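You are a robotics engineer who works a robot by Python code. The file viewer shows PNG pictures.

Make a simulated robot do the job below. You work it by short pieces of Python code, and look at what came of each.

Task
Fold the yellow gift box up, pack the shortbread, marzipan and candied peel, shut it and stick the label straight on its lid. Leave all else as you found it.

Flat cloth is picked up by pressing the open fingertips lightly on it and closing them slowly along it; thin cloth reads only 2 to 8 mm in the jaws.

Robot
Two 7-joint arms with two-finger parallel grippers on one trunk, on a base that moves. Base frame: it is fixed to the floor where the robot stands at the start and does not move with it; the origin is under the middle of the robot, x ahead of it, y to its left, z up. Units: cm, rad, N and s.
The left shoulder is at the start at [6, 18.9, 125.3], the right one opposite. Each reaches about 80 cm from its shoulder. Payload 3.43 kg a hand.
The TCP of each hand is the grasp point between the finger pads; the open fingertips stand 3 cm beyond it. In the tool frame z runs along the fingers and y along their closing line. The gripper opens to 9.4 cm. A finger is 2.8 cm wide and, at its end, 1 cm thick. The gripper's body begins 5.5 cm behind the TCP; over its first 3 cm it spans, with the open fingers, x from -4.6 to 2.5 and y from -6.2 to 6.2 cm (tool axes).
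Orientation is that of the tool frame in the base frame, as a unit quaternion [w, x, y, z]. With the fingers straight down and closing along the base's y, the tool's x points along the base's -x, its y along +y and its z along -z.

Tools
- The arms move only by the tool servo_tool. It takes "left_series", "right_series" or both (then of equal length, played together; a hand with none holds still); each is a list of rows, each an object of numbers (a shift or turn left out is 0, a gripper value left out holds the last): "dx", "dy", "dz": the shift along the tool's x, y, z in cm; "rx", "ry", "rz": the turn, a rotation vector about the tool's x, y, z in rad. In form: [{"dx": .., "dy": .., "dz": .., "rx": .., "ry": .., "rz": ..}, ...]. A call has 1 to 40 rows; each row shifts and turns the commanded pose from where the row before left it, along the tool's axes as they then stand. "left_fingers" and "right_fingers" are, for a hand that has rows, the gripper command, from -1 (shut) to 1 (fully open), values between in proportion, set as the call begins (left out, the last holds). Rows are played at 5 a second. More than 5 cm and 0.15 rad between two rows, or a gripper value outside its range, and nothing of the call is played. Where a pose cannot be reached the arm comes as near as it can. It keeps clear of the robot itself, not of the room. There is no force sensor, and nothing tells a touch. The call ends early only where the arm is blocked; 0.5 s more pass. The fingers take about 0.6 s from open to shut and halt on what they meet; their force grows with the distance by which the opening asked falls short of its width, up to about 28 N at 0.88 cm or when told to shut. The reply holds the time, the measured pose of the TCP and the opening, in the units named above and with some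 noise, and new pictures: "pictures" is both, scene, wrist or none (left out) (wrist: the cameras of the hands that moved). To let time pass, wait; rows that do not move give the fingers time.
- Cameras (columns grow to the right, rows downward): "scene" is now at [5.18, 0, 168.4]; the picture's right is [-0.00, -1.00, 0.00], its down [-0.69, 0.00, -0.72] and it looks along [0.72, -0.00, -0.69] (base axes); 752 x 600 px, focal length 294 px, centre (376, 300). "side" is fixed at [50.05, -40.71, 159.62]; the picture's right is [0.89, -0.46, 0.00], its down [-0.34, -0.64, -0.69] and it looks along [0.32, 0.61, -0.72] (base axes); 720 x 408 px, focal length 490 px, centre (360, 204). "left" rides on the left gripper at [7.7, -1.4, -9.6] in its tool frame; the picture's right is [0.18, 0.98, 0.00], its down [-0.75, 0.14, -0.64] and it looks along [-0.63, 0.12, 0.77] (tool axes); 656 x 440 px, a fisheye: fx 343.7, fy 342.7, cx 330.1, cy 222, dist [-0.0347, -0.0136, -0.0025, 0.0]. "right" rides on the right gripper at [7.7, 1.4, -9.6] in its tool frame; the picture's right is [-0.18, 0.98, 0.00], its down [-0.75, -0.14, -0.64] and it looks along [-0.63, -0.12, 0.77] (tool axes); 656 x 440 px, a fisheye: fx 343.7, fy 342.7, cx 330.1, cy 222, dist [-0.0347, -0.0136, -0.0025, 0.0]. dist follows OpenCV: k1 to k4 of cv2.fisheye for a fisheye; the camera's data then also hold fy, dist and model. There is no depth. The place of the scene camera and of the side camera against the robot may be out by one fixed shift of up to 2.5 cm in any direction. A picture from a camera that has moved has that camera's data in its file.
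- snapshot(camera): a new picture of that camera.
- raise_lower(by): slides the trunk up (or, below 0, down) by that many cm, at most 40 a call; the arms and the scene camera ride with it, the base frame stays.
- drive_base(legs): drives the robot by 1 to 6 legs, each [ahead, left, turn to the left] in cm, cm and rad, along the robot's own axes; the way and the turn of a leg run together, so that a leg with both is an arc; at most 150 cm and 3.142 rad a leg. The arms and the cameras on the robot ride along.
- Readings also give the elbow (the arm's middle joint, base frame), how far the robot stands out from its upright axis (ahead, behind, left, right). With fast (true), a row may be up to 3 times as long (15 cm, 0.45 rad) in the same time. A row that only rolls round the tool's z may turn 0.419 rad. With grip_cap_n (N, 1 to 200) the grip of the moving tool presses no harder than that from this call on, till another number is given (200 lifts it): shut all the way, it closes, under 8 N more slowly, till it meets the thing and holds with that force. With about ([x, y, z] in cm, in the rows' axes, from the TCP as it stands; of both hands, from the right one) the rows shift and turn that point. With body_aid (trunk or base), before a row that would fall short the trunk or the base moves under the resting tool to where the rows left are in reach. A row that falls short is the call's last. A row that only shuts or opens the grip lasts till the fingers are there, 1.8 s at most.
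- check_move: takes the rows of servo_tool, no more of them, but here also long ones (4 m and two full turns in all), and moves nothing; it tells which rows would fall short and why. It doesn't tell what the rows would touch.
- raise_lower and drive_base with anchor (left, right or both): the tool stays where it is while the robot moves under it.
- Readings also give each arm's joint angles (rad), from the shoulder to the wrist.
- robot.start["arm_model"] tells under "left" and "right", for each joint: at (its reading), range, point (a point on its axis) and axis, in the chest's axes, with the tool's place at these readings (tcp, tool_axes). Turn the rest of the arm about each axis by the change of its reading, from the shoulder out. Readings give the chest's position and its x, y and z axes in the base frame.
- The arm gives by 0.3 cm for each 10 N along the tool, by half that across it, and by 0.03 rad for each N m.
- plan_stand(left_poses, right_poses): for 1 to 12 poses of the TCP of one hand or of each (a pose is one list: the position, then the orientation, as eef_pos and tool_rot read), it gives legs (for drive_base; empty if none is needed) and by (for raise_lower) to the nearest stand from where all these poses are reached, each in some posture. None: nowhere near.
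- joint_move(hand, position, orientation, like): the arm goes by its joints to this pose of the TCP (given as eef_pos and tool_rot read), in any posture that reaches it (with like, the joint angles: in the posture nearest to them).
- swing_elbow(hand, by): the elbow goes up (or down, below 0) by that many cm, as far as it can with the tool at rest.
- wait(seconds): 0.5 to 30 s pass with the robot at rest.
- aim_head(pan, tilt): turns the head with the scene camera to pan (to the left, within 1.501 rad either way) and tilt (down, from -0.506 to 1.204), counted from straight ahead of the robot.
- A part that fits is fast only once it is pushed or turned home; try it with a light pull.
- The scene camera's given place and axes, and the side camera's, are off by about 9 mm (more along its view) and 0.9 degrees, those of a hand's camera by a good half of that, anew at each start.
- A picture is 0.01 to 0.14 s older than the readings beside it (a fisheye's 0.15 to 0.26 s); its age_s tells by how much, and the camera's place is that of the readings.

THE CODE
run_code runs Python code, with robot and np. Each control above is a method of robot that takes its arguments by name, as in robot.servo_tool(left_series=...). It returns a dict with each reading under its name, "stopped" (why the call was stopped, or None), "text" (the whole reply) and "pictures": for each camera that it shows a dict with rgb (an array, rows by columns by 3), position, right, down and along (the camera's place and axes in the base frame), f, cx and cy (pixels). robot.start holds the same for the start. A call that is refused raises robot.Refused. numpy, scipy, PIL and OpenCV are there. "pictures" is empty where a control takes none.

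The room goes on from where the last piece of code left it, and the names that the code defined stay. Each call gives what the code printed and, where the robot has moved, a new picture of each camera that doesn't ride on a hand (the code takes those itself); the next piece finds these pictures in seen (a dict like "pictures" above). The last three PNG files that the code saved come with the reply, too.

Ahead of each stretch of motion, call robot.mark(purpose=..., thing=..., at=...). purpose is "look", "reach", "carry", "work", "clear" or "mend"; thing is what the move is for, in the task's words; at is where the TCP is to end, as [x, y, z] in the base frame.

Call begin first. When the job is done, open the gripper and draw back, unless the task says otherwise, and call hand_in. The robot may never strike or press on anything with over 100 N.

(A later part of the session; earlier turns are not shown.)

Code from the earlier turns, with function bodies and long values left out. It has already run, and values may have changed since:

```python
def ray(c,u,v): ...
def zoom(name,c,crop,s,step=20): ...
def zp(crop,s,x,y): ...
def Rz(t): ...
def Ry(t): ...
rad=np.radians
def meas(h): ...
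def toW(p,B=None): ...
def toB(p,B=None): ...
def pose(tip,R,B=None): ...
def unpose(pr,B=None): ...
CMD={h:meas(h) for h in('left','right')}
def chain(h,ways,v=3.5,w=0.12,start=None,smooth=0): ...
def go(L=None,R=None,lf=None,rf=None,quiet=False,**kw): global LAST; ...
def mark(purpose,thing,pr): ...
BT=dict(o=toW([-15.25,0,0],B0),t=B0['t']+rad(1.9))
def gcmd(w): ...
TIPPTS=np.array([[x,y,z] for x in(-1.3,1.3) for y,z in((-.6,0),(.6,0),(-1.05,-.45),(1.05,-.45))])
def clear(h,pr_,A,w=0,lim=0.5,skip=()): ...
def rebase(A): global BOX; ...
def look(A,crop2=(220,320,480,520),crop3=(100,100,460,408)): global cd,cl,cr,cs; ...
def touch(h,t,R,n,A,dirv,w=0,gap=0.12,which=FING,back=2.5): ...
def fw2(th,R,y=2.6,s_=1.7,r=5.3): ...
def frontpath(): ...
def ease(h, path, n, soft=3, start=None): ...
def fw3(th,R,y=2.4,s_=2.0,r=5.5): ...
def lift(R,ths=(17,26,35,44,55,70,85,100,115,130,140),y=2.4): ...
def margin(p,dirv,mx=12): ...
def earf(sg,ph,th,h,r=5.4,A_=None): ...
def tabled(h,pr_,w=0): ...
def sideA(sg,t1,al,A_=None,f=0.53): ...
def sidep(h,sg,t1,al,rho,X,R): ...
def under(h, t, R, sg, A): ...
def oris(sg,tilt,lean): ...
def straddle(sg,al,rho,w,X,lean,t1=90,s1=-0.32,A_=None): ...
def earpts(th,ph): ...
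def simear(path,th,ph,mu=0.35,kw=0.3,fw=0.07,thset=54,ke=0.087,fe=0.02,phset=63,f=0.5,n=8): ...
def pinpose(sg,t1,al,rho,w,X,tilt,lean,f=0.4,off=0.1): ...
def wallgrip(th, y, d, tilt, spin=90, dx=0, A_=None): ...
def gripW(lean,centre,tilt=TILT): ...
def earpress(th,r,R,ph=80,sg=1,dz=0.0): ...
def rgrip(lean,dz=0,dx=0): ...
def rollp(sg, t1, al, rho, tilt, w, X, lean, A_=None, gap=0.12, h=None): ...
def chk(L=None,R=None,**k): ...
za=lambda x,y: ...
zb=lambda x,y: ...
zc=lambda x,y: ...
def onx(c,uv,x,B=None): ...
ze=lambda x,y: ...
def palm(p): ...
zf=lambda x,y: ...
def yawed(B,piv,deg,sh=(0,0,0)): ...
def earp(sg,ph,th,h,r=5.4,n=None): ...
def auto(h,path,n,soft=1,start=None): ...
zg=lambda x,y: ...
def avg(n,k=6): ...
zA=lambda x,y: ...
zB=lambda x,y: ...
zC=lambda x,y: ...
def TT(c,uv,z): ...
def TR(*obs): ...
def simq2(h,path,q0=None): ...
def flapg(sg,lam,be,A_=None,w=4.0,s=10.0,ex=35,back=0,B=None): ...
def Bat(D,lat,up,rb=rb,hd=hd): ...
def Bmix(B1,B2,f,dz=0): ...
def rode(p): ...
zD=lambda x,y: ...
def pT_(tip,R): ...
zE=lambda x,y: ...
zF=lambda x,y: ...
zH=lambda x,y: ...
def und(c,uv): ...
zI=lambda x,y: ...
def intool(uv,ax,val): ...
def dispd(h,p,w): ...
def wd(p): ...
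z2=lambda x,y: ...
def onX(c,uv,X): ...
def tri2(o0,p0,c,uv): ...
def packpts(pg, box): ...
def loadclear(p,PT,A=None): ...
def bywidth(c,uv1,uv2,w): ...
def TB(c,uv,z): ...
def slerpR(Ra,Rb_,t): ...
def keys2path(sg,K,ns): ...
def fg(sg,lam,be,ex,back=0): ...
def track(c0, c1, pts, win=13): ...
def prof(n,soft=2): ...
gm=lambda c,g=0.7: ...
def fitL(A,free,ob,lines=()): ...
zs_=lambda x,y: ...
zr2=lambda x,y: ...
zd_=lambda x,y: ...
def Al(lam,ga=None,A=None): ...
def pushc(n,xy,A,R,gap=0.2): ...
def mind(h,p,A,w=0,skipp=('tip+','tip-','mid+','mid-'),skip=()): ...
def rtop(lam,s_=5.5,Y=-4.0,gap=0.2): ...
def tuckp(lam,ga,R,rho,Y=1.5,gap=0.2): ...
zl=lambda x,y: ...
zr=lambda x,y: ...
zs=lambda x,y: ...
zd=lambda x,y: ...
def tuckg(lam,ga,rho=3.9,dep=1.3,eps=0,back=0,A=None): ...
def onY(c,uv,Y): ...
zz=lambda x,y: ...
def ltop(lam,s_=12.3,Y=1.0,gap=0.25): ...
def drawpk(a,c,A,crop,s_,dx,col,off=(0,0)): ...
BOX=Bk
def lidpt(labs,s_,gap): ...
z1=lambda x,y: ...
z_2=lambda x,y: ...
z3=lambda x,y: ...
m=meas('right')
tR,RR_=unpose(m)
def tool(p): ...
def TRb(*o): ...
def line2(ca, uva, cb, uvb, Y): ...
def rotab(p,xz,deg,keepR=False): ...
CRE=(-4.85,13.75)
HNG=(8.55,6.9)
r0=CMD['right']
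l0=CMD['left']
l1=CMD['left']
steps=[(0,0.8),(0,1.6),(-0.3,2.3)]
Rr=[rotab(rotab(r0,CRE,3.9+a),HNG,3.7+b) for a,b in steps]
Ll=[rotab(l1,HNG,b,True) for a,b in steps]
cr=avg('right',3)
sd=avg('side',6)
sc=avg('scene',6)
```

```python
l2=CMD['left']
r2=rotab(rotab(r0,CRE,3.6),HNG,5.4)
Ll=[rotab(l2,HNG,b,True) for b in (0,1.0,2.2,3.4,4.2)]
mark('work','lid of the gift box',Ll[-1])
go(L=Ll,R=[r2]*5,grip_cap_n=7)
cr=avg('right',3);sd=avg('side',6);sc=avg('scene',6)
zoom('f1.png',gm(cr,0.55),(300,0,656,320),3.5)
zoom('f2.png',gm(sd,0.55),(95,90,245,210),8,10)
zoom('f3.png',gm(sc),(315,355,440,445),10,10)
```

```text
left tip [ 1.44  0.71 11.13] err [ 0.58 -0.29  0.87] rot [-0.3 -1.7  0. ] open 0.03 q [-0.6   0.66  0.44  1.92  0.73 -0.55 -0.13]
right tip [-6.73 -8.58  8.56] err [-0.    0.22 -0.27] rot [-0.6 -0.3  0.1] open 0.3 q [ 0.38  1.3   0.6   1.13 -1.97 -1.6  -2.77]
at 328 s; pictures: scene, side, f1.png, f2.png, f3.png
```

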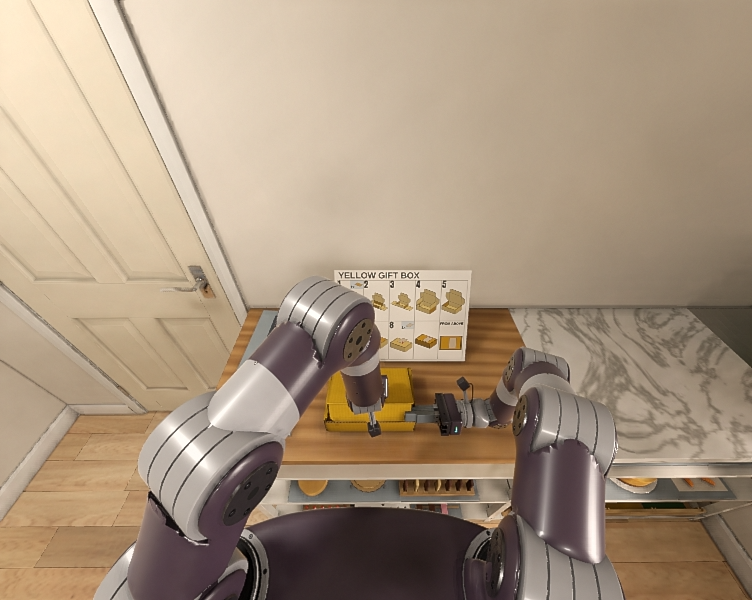

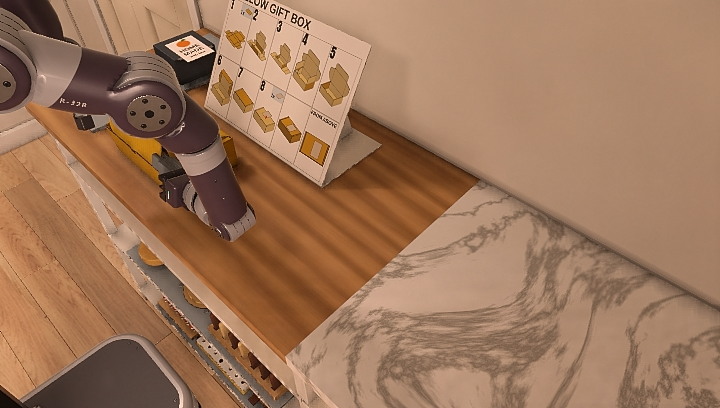

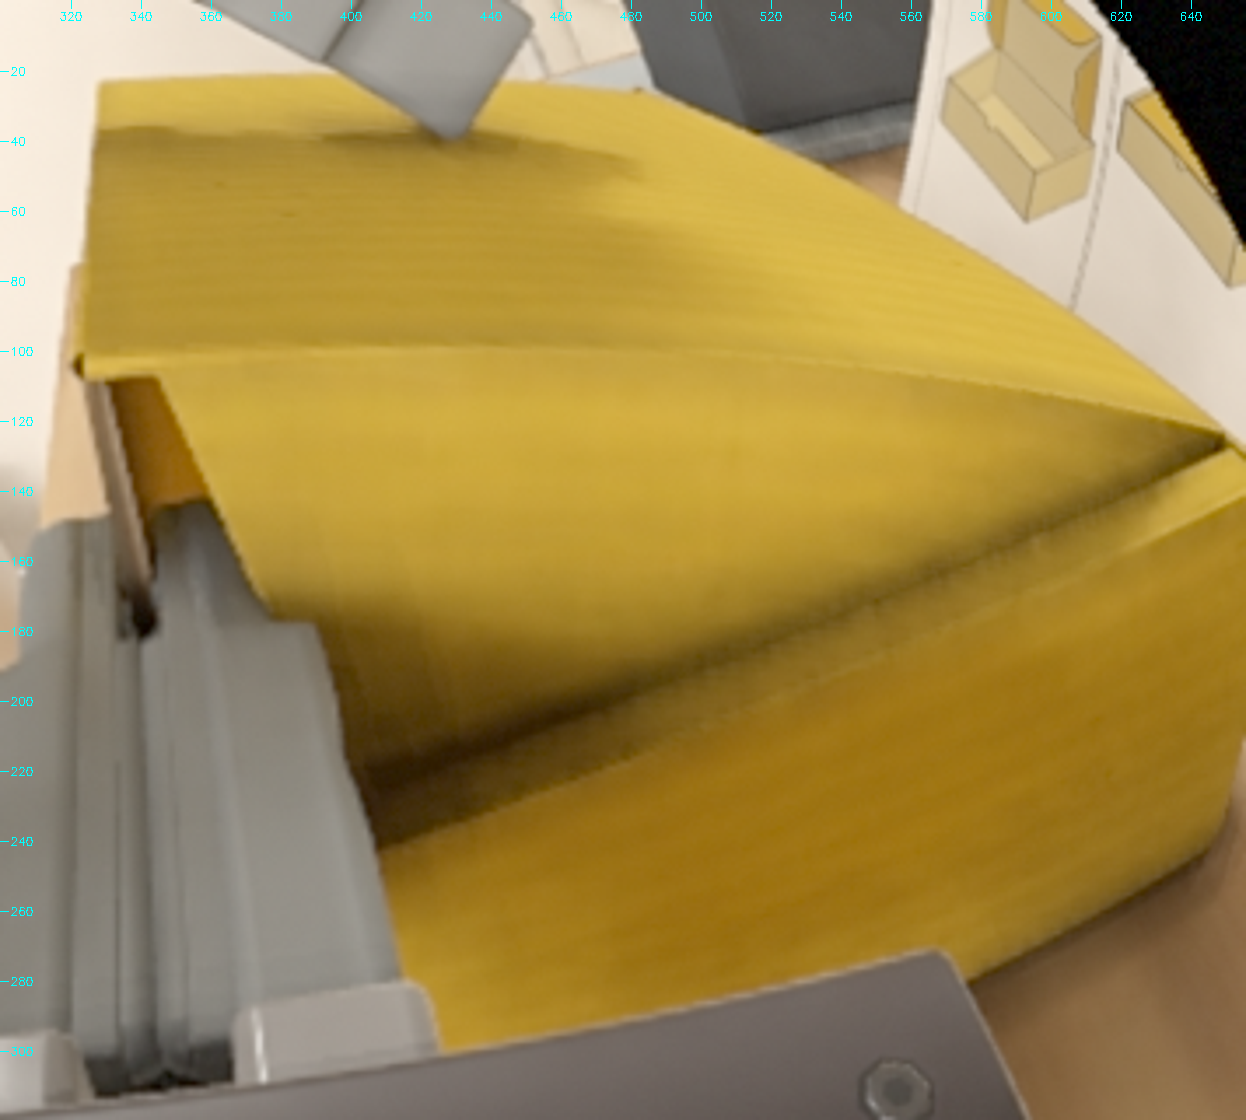

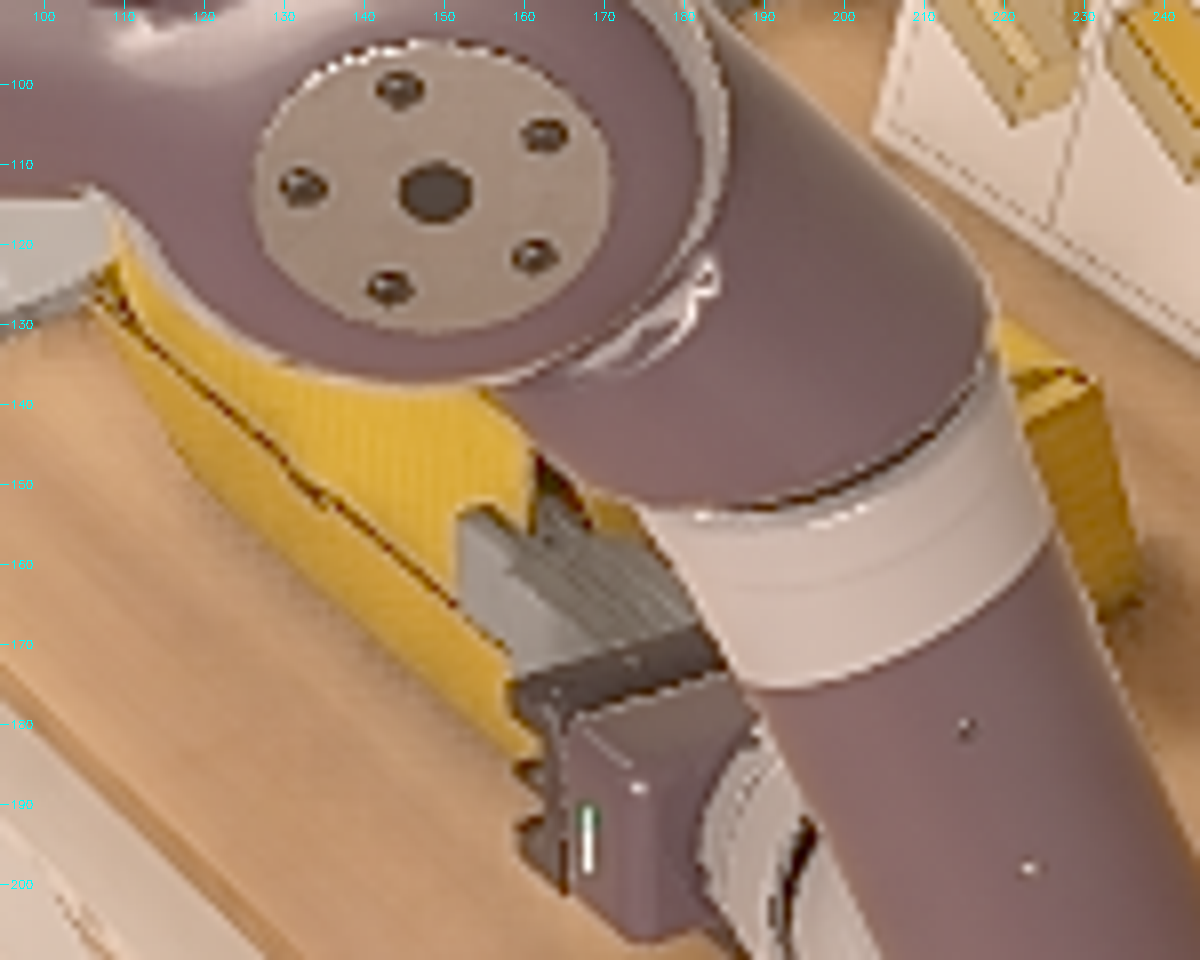

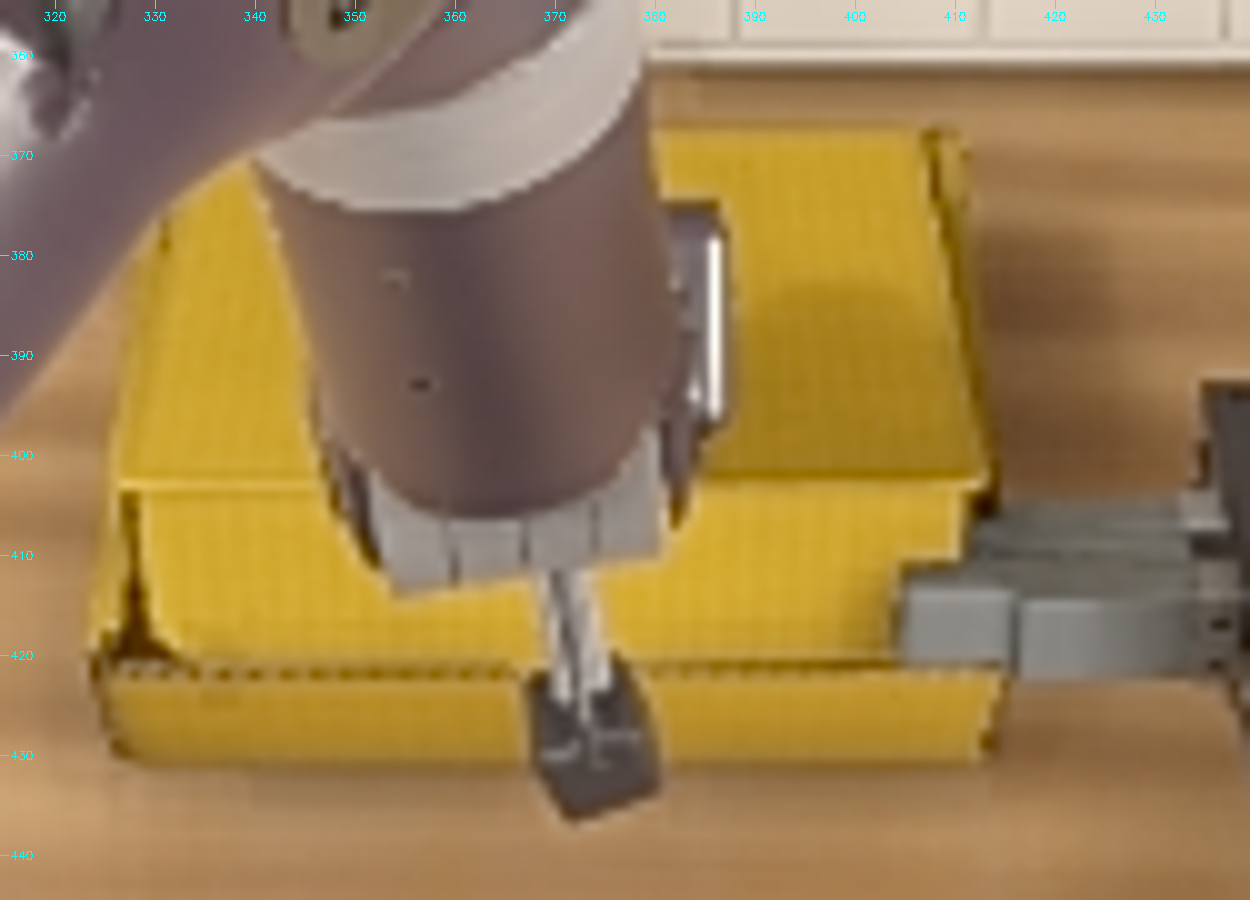

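```python
l3=rotab(l2,HNG,1.5,True)
t2,R2_=unpose(r2)
Rr=[r2]+[pose(t2+[0,-d,dz],R2_) for d,dz in ((0.3,0),(1.2,0.05),(2.6,0.15),(4.2,0.3))]
mark('clear','front tuck of the lid',Rr[-1])
go(L=[rotab(l2,HNG,2.5,True)]+[l3]*4,R=Rr,rf=gcmd(0.68),grip_cap_n=200)
cr=avg('right',3);sd=avg('side',6);sc=avg('scene',6)
zoom('f1.png',gm(cr,0.55),(300,0,656,320),3.5)
zoom('f2.png',gm(sd,0.55),(95,90,245,210),8,10)
zoom('f3.png',gm(sc),(315,355,440,445),10,10)
```

```text
left tip [ 1.07  1.03 10.77] err [0.05 0.03 0.15] rot [ 0.1 -0.4  0.2] open 0.03 q [-0.6   0.66  0.44  1.92  0.73 -0.52 -0.14]
right tip [ -6.56 -12.9    9.04] err [ 0.16  0.1  -0.09] rot [-0.5  0.3  0.1] open 0.77 q [ 0.48  1.32  0.56  1.09 -2.07 -1.64 -2.71]
at 330 s; pictures: scene, side, f1.png, f2.png, f3.png
```

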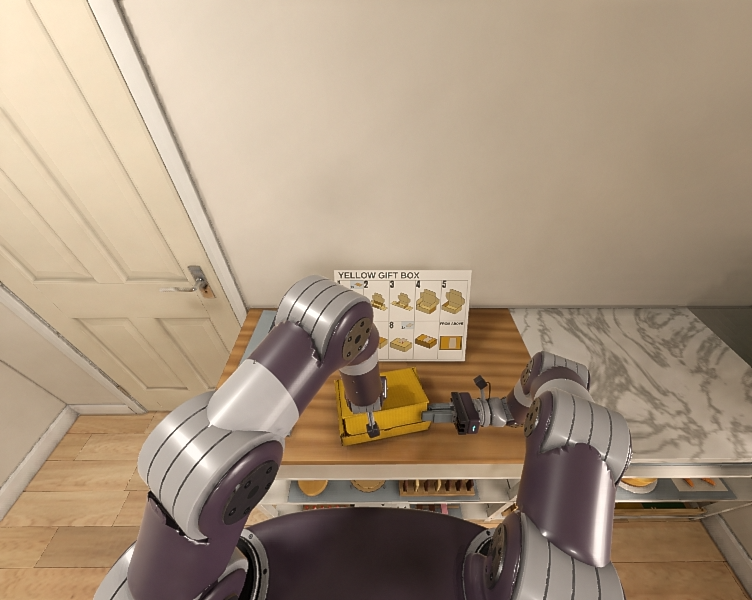

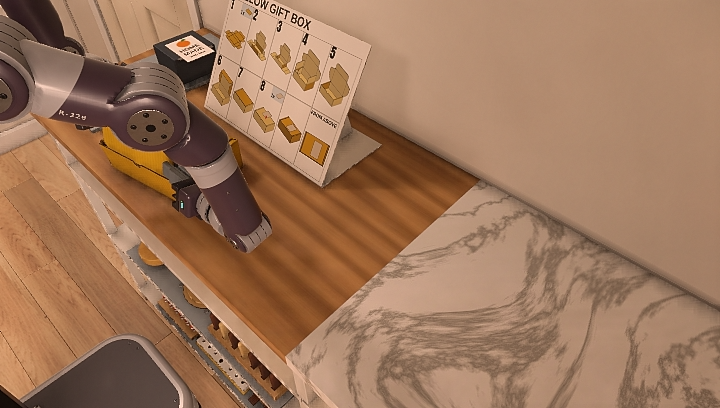

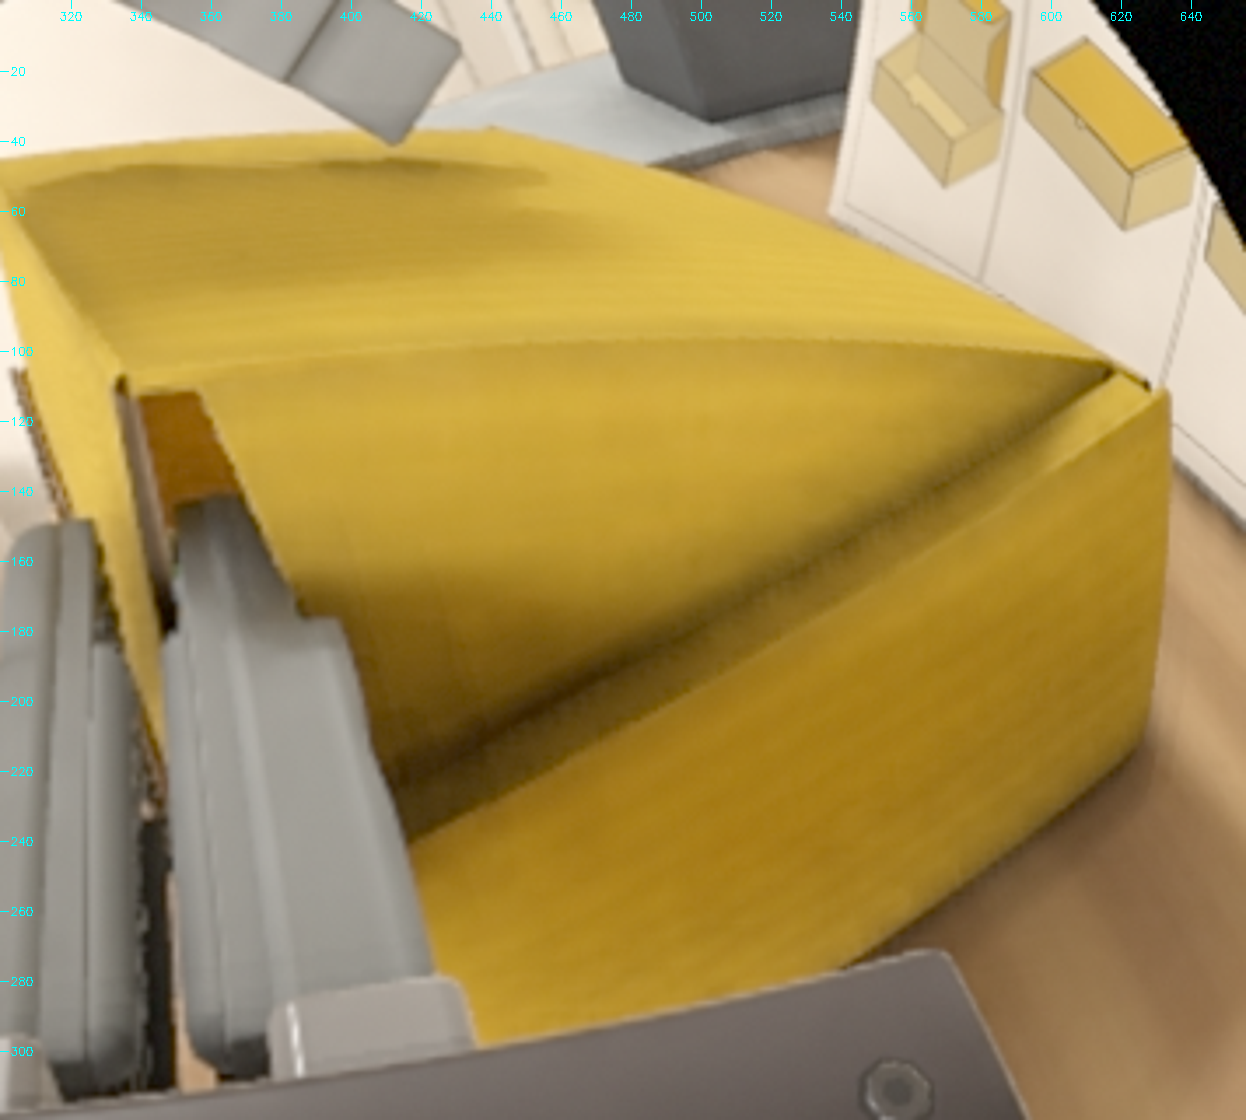

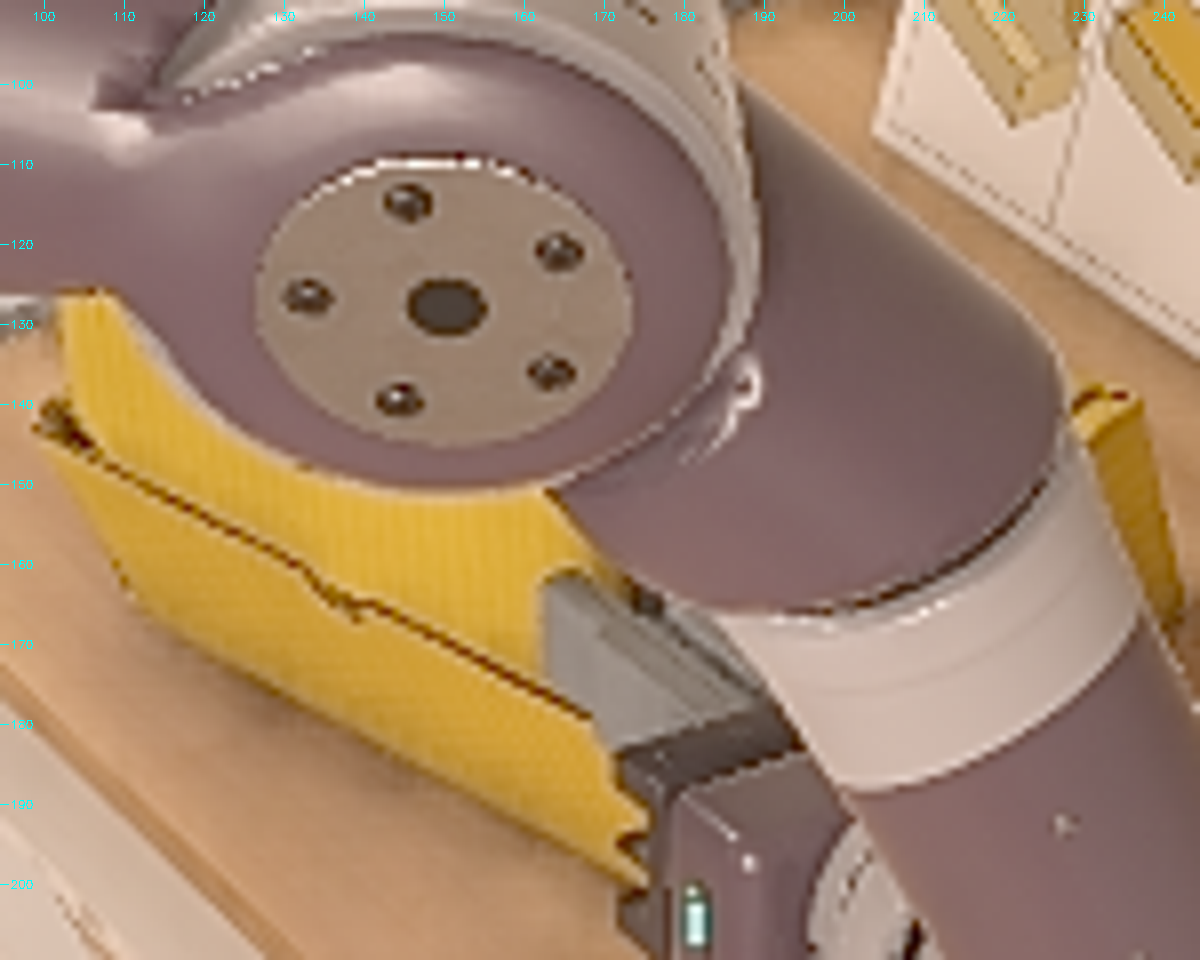

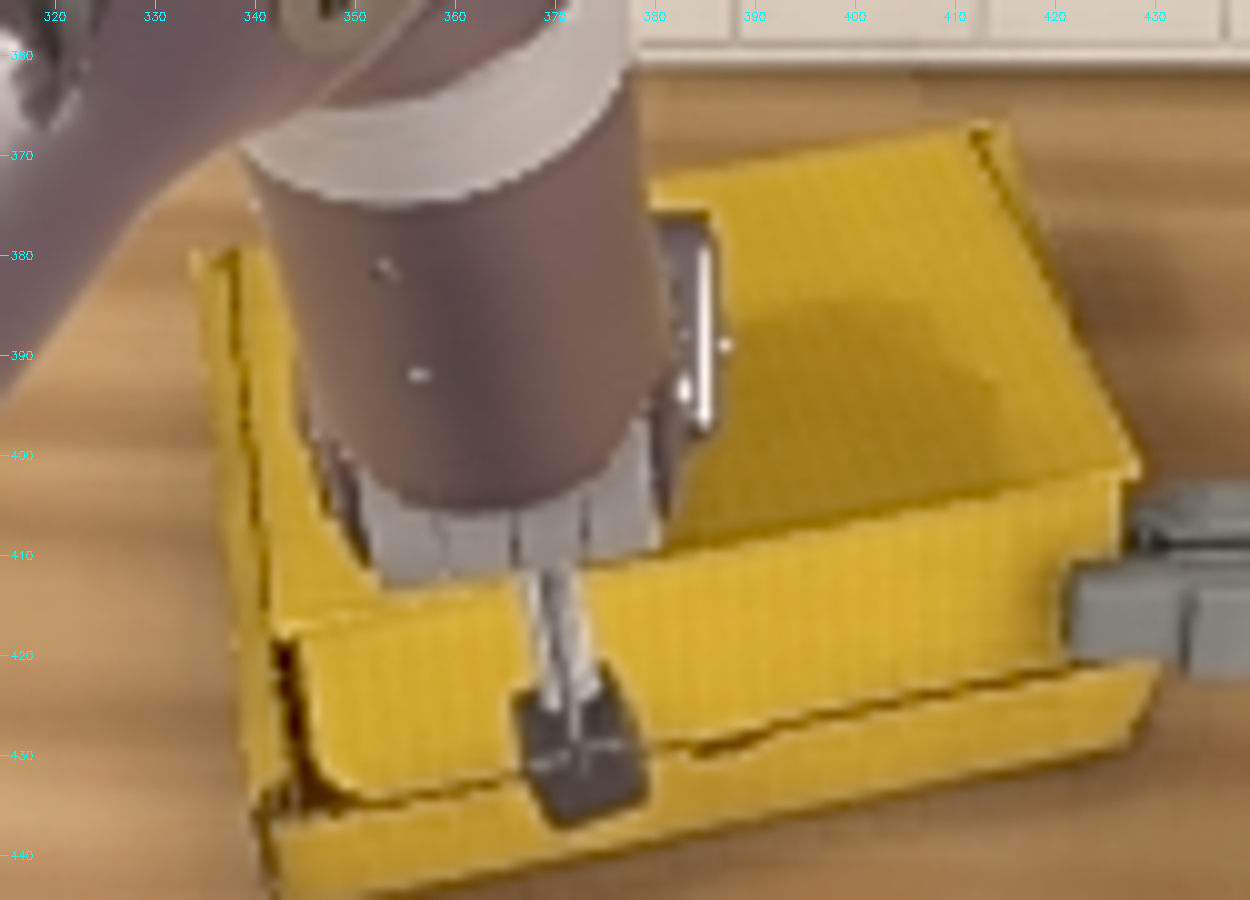

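```python
cl=avg('left',3)
A=dict(Al(21,90),x=-1.5,y=-3,yaw=11);A['front']=84.5;A['back']=85.5
ob=[(sc,'outR',(7.7,-18.7),z3(1003,122)),(sc,'outL',(7.7,18.7),z3(195,250)),(sc,'front',(-14.65,-11.5),z3(1160,662)),(sc,'front',(-14.65,11.5),z3(272,828)),(sc,'base',(-7.75,-11.6),z3(1130,745)),(sc,'lid',(29.55,-10.75),z3(1140,472)),(sc,'lid',(29.55,10.75),z3(277,636)),(sc,'front',(-13.6,0),z3(703,760)),(sc,'outL',(-7.7,18.7),z3(252,795))]
ln=[(sc,'lid',(14.55,-10),(14.55,10),z3(800,152)),(sc,'base',(-7.8,-11),(-7.8,11),z3(600,850))]
A2=fitL(A,['x','y','yaw','lid','front','back'],ob,ln)
A0=rebase(A2);A0={k:v for k,v in A0.items() if k not in('tilt','pivot')}
look(A0,crop2=(290,330,470,470),crop3=(60,60,300,240))
```

```text
{'x': -0.99, 'y': -2.8, 'yaw': 9.98, 'lid': 70.06, 'front': 82.29, 'back': 88.84} lam 21.1 res [-0.9  0.4  0.9  0.3  0.2 -0.1 -0.4  0.2 -0.9  0.  -0.7  0.5 -0.4 -0.4
  1.9 -0.4  0.8 -0.   0.3 -0.2]
box in T [13.4  49.68  0.  ] 10.4
at 330 s; pictures: o1.png, o2.png, o3.png
```

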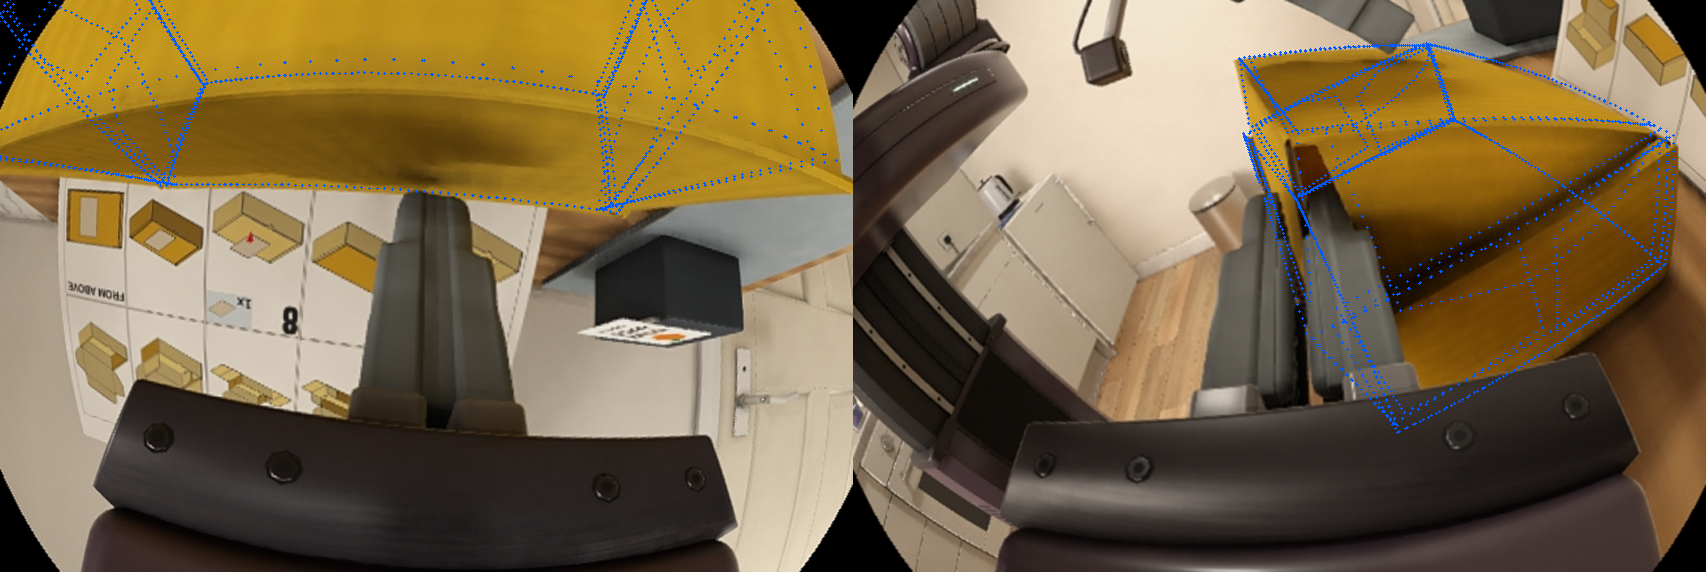

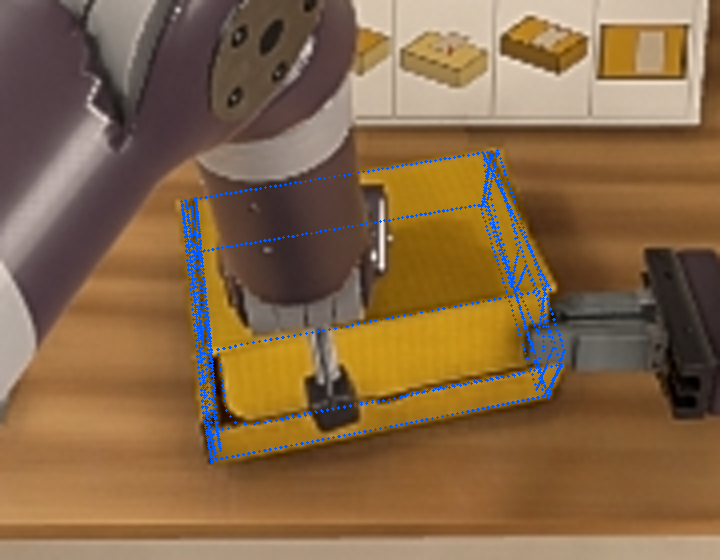

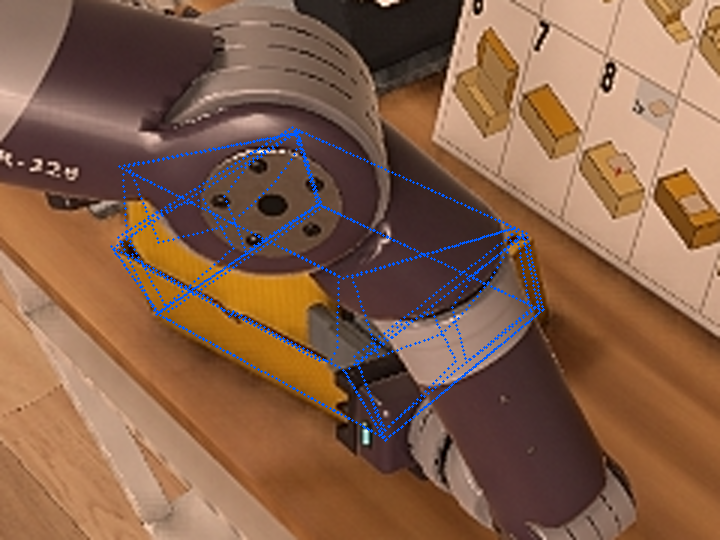

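```python
A0['tuck']=89;A0['flapL']=A0['flapR']=88
RP=oris(1,20,32)
def lowpt(R):
    Q=TIPPTS@R.T;return Q[np.argmin(Q[:,2])]
c_=lowpt(RP);print(c_)
pinpt=np.array([-6.6,11.5,7.2])
pin=pose(pinpt-c_,RP)
print(unpose(pin)[0],clear('left',pin,A0,0,0.8))
t0,R0_=unpose(CMD['left']);print(t0)
hov=pose(pinpt-c_+[0,0.5,1.6],RP)
w=[pose(t0+[-0.3,2.5,2.2],slerpR(R0_,RP,0.2)),pose((-2.2,12.3,14.3),slerpR(R0_,RP,0.7)),pose((-5,13.2,12),RP),hov]
Ll=auto('left',chain('left',w,v=1.5,smooth=1),9,1)
print([mind('left',p,A0,0,skipp=()) for p in Ll]);Q,e,dq=simq2('left',Ll);print(e,dq,Q[-1].round(2));chk(L=Ll)
```

```text
[-1.10246253  0.32819959 -0.85256167]
[-5.49753747 11.17180041  8.05256167] ['mid-/lid 0.3', 'tip-/tuck 0.2', 'mid-/tuck 0.1', 'tip+/efL 0.6', 'tip+/flapL 0.5', 'tip-/flapL -0.3', 'mid-/flapL 0.1', 'tip+/outL 0.3', 'tip+/topL 0.3', 'tip-/topL 0.5', 'tip+/inL 0.5', 'tip-/inL 0.5']
[ 2.64305518  3.39329316 10.61936268]
[(1.2, 'tip+/lid'), (2.3, 'tip+/lid'), (2.4, 'tip+/lid'), (2.3, 'tip+/lid'), (2.4, 'tip+/lid'), (1.9, 'tip-/lid'), (1.2, 'tip-/flapL'), (0.7, 'tip-/flapL'), (0.1, 'tip-/flapL')]
0.0 0.14 [-0.38  0.46  0.81  2.17  0.05 -0.95  0.63]
every row is in reach
at 330 s; pictures: scene, side
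```

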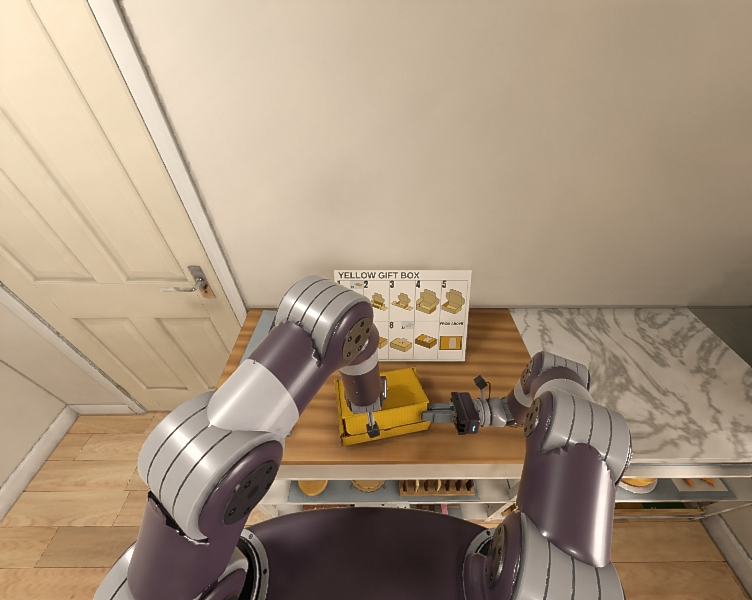

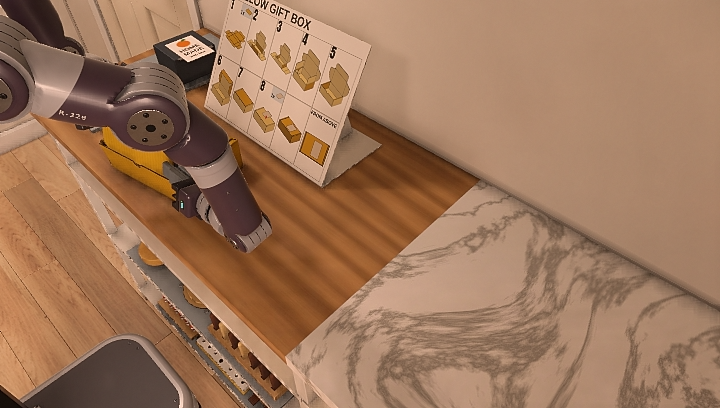

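```python
cr=avg('right',3)
m=meas('right');tR,RR_=unpose(m);print(tR,RR_.round(3))
for nm,xy,Y in [('lid corner',(128,395),-10.8),('flap root',(200,390),-10.8),('flap mid',(243,497),-10.85),('flap low',(297,600),-10.85),('tuck edge top',(128,400),-10.2),('tuck edge low',(165,590),-10.2),('hinge R',(1110,372),-10.8),('wall top out',(412,848),-11.9),('wall top out2',(800,620),-11.9),('wall top back',(1168,392),-11.9),('bottom',(845,968),-11.9),('bottom back',(1143,745),-11.9),('hinge L',(495,128),11.5)]:
    p=onY(cr,z1(*xy),Y);print(nm,p,tool(p))
zoom('f1.png',gm(cr,0.6),(310,95,430,255),7,10)
print(clear('right',m,A0,0.77,0.6))
```

```text
[-7.23603149 -8.97920989  9.04365181] [[ 0.277  0.945  0.171]
 [-0.04  -0.166  0.985]
 [ 0.96  -0.28  -0.008]]
lid corner [ -6.36 -10.8   12.06] [ 3.21  0.29 -1.67]
flap root [ -5.75 -10.8   11.77] [ 3.1   0.95 -1.56]
flap mid [ -5.86 -10.85  10.6 ] [ 1.95  1.18 -1.62]
flap low [ -5.83 -10.85   9.27] [ 0.68  1.58 -1.6 ]
tuck edge top [ -6.37 -10.2   11.8 ] [ 2.93  0.25 -1.08]
tuck edge low [ -6.98 -10.2    9.73] [ 0.78  0.25 -1.16]
hinge R [  7.43 -10.8    6.49] [ 1.69 14.88  0.73]
wall top out [ -5.9  -11.9    6.41] [-2.04  2.49 -2.63]
wall top out2 [ -0.55 -11.9    6.61] [-0.37  7.49 -1.71]
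wall top back [  7.74 -11.9    6.54] [ 1.86 15.35 -0.3 ]
bottom [ -0.08 -11.9   -0.81] [-7.36 10.01 -1.57]
bottom back [  7.79 -11.9   -0.78] [-5.15 17.44 -0.23]
hinge L [ 7.56 11.5   6.66] [ 1.   11.25 22.73]
['tip+/tuck 0.1', 'tip-/tuck 0.2', 'mid+/efR 0.4', 'tip+/flapR 0.3', 'tip+/outR 0.5', 'mid+/outR 0.2', 'tip+/topR 0.4', 'mid+/topR 0.2', 'tip+/inR 0.4', 'mid+/inR 0.5']
at 330 s; pictures: f1.png
```

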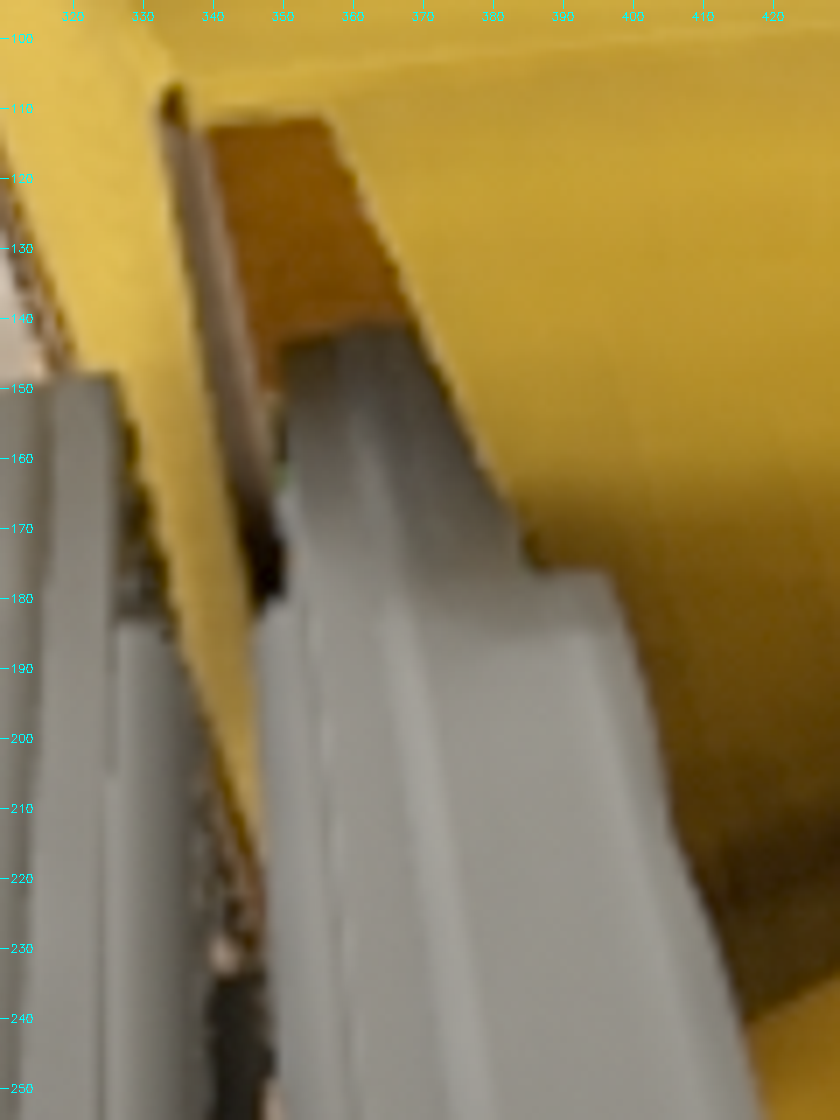

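```python
pf=onY(cr,z1(395,146),2.6);a_=onY(cr,z1(128,375),-10.8);b_=onY(cr,z1(1110,362),-10.8)
zs_=a_[2]+(pf[0]-a_[0])*(b_[2]-a_[2])/(b_[0]-a_[0]);print(pf,a_,b_,'gap',round(pf[2]-zs_,2))
p_,Rw=CMD['right']
def rel(p,dx=0,dy=0,dz=0): return (p[0]+p[1]@np.array([dx,dy,dz]),p[1])
r3=CMD['right']
Rr=[rel(r3,-0.2,0.02),rel(r3,-0.38,0.05),rel(r3,-0.38,0.05,-0.4),rel(r3,-0.38,0.05,-1.0),rel(r3,-0.38,0.05,-1.7),rel(r3,-0.38,0.05,-2.4)]
sc0=avg('scene',3)
mark('mend','front tuck of the lid',Rr[-1])
go(R=Rr)
cr=avg('right',3);sc=avg('scene',4)
zoom('f1.png',gm(cr,0.55),(280,0,656,320),3.3)
zoom('f3.png',gm(sc),(325,355,450,455),10,10)
```

```text
[1.38 2.6  9.64] [ -6.27 -10.8   12.23] [  7.45 -10.8    6.66] gap 0.52
left tip [ 2.62  3.34 10.64] err [-0.02 -0.05  0.02] rot [ 0.  -0.3  0.1] open 0.03 q [-0.6   0.66  0.44  1.92  0.73 -0.52 -0.14]
right tip [ -7.89 -11.19   8.49] err [ 0.    0.21 -0.26] rot [-0.3  0.3  0.2] open 0.76 q [ 0.54  1.36  0.53  1.03 -2.12 -1.68 -2.68]
at 332 s; pictures: scene, side, f1.png, f3.png
```

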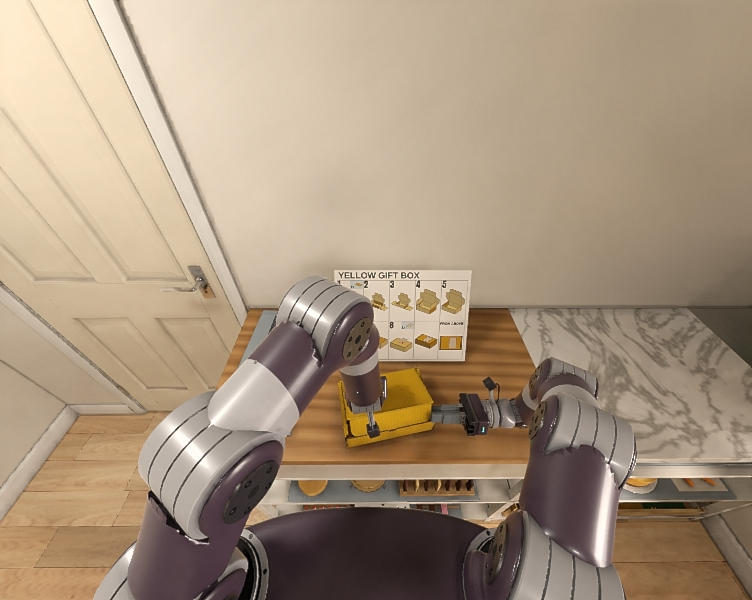

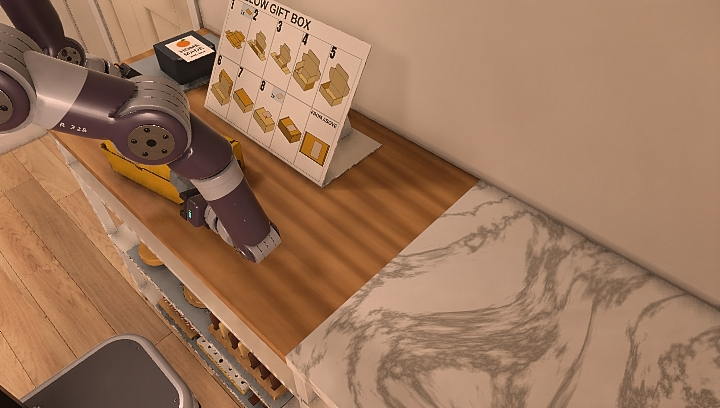

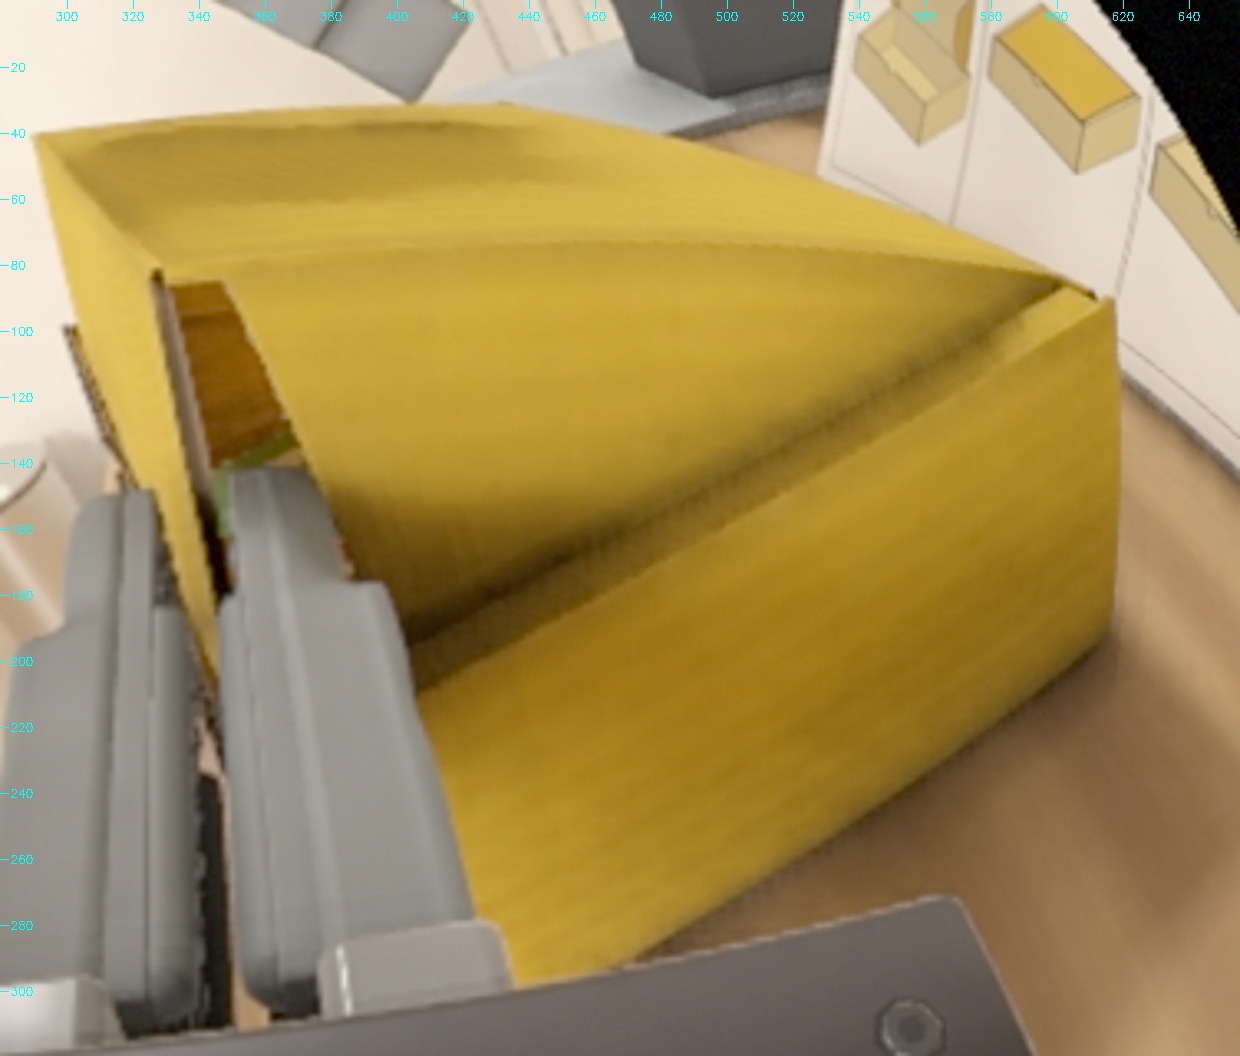

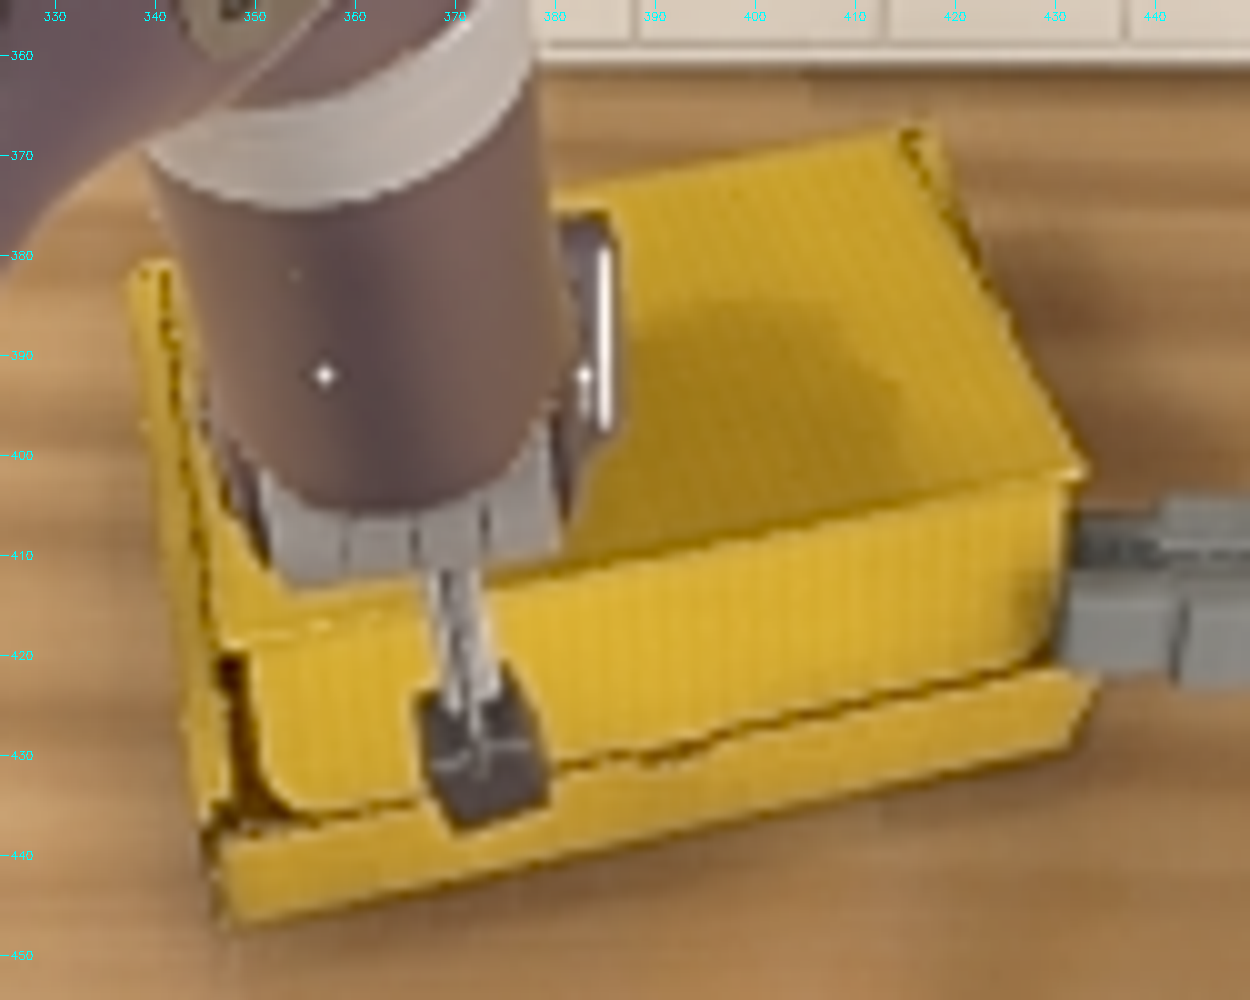

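```python
r4=CMD['right']
go(R=[rel(r4,0.25,0,-0.6),rel(r4,0.45,0,-1.6),rel(r4,0.45,0,-2.8)])
sc=avg('scene',4);cr=avg('right',3);cl=avg('left',3)
z3=lambda x,y:zp((325,355,450,455),10,x,y)
zoom('f3.png',gm(sc),(325,355,450,455),10,10)
zoom('f1.png',gm(cr,0.55),(280,0,656,320),3.3)
```

```text
left tip [ 2.64  3.32 10.64] err [-0.   -0.08  0.02] rot [ 0.1 -0.3  0.1] open 0.03 q [-0.6   0.66  0.44  1.92  0.73 -0.52 -0.14]
right tip [ -8.27 -14.1    8.74] err [-0.02  0.09 -0.45] rot [-0.5  0.5  0.2] open 0.78 q [ 0.6   1.39  0.5   0.99 -2.17 -1.72 -2.64]
at 333 s; pictures: scene, side, f3.png, f1.png
```

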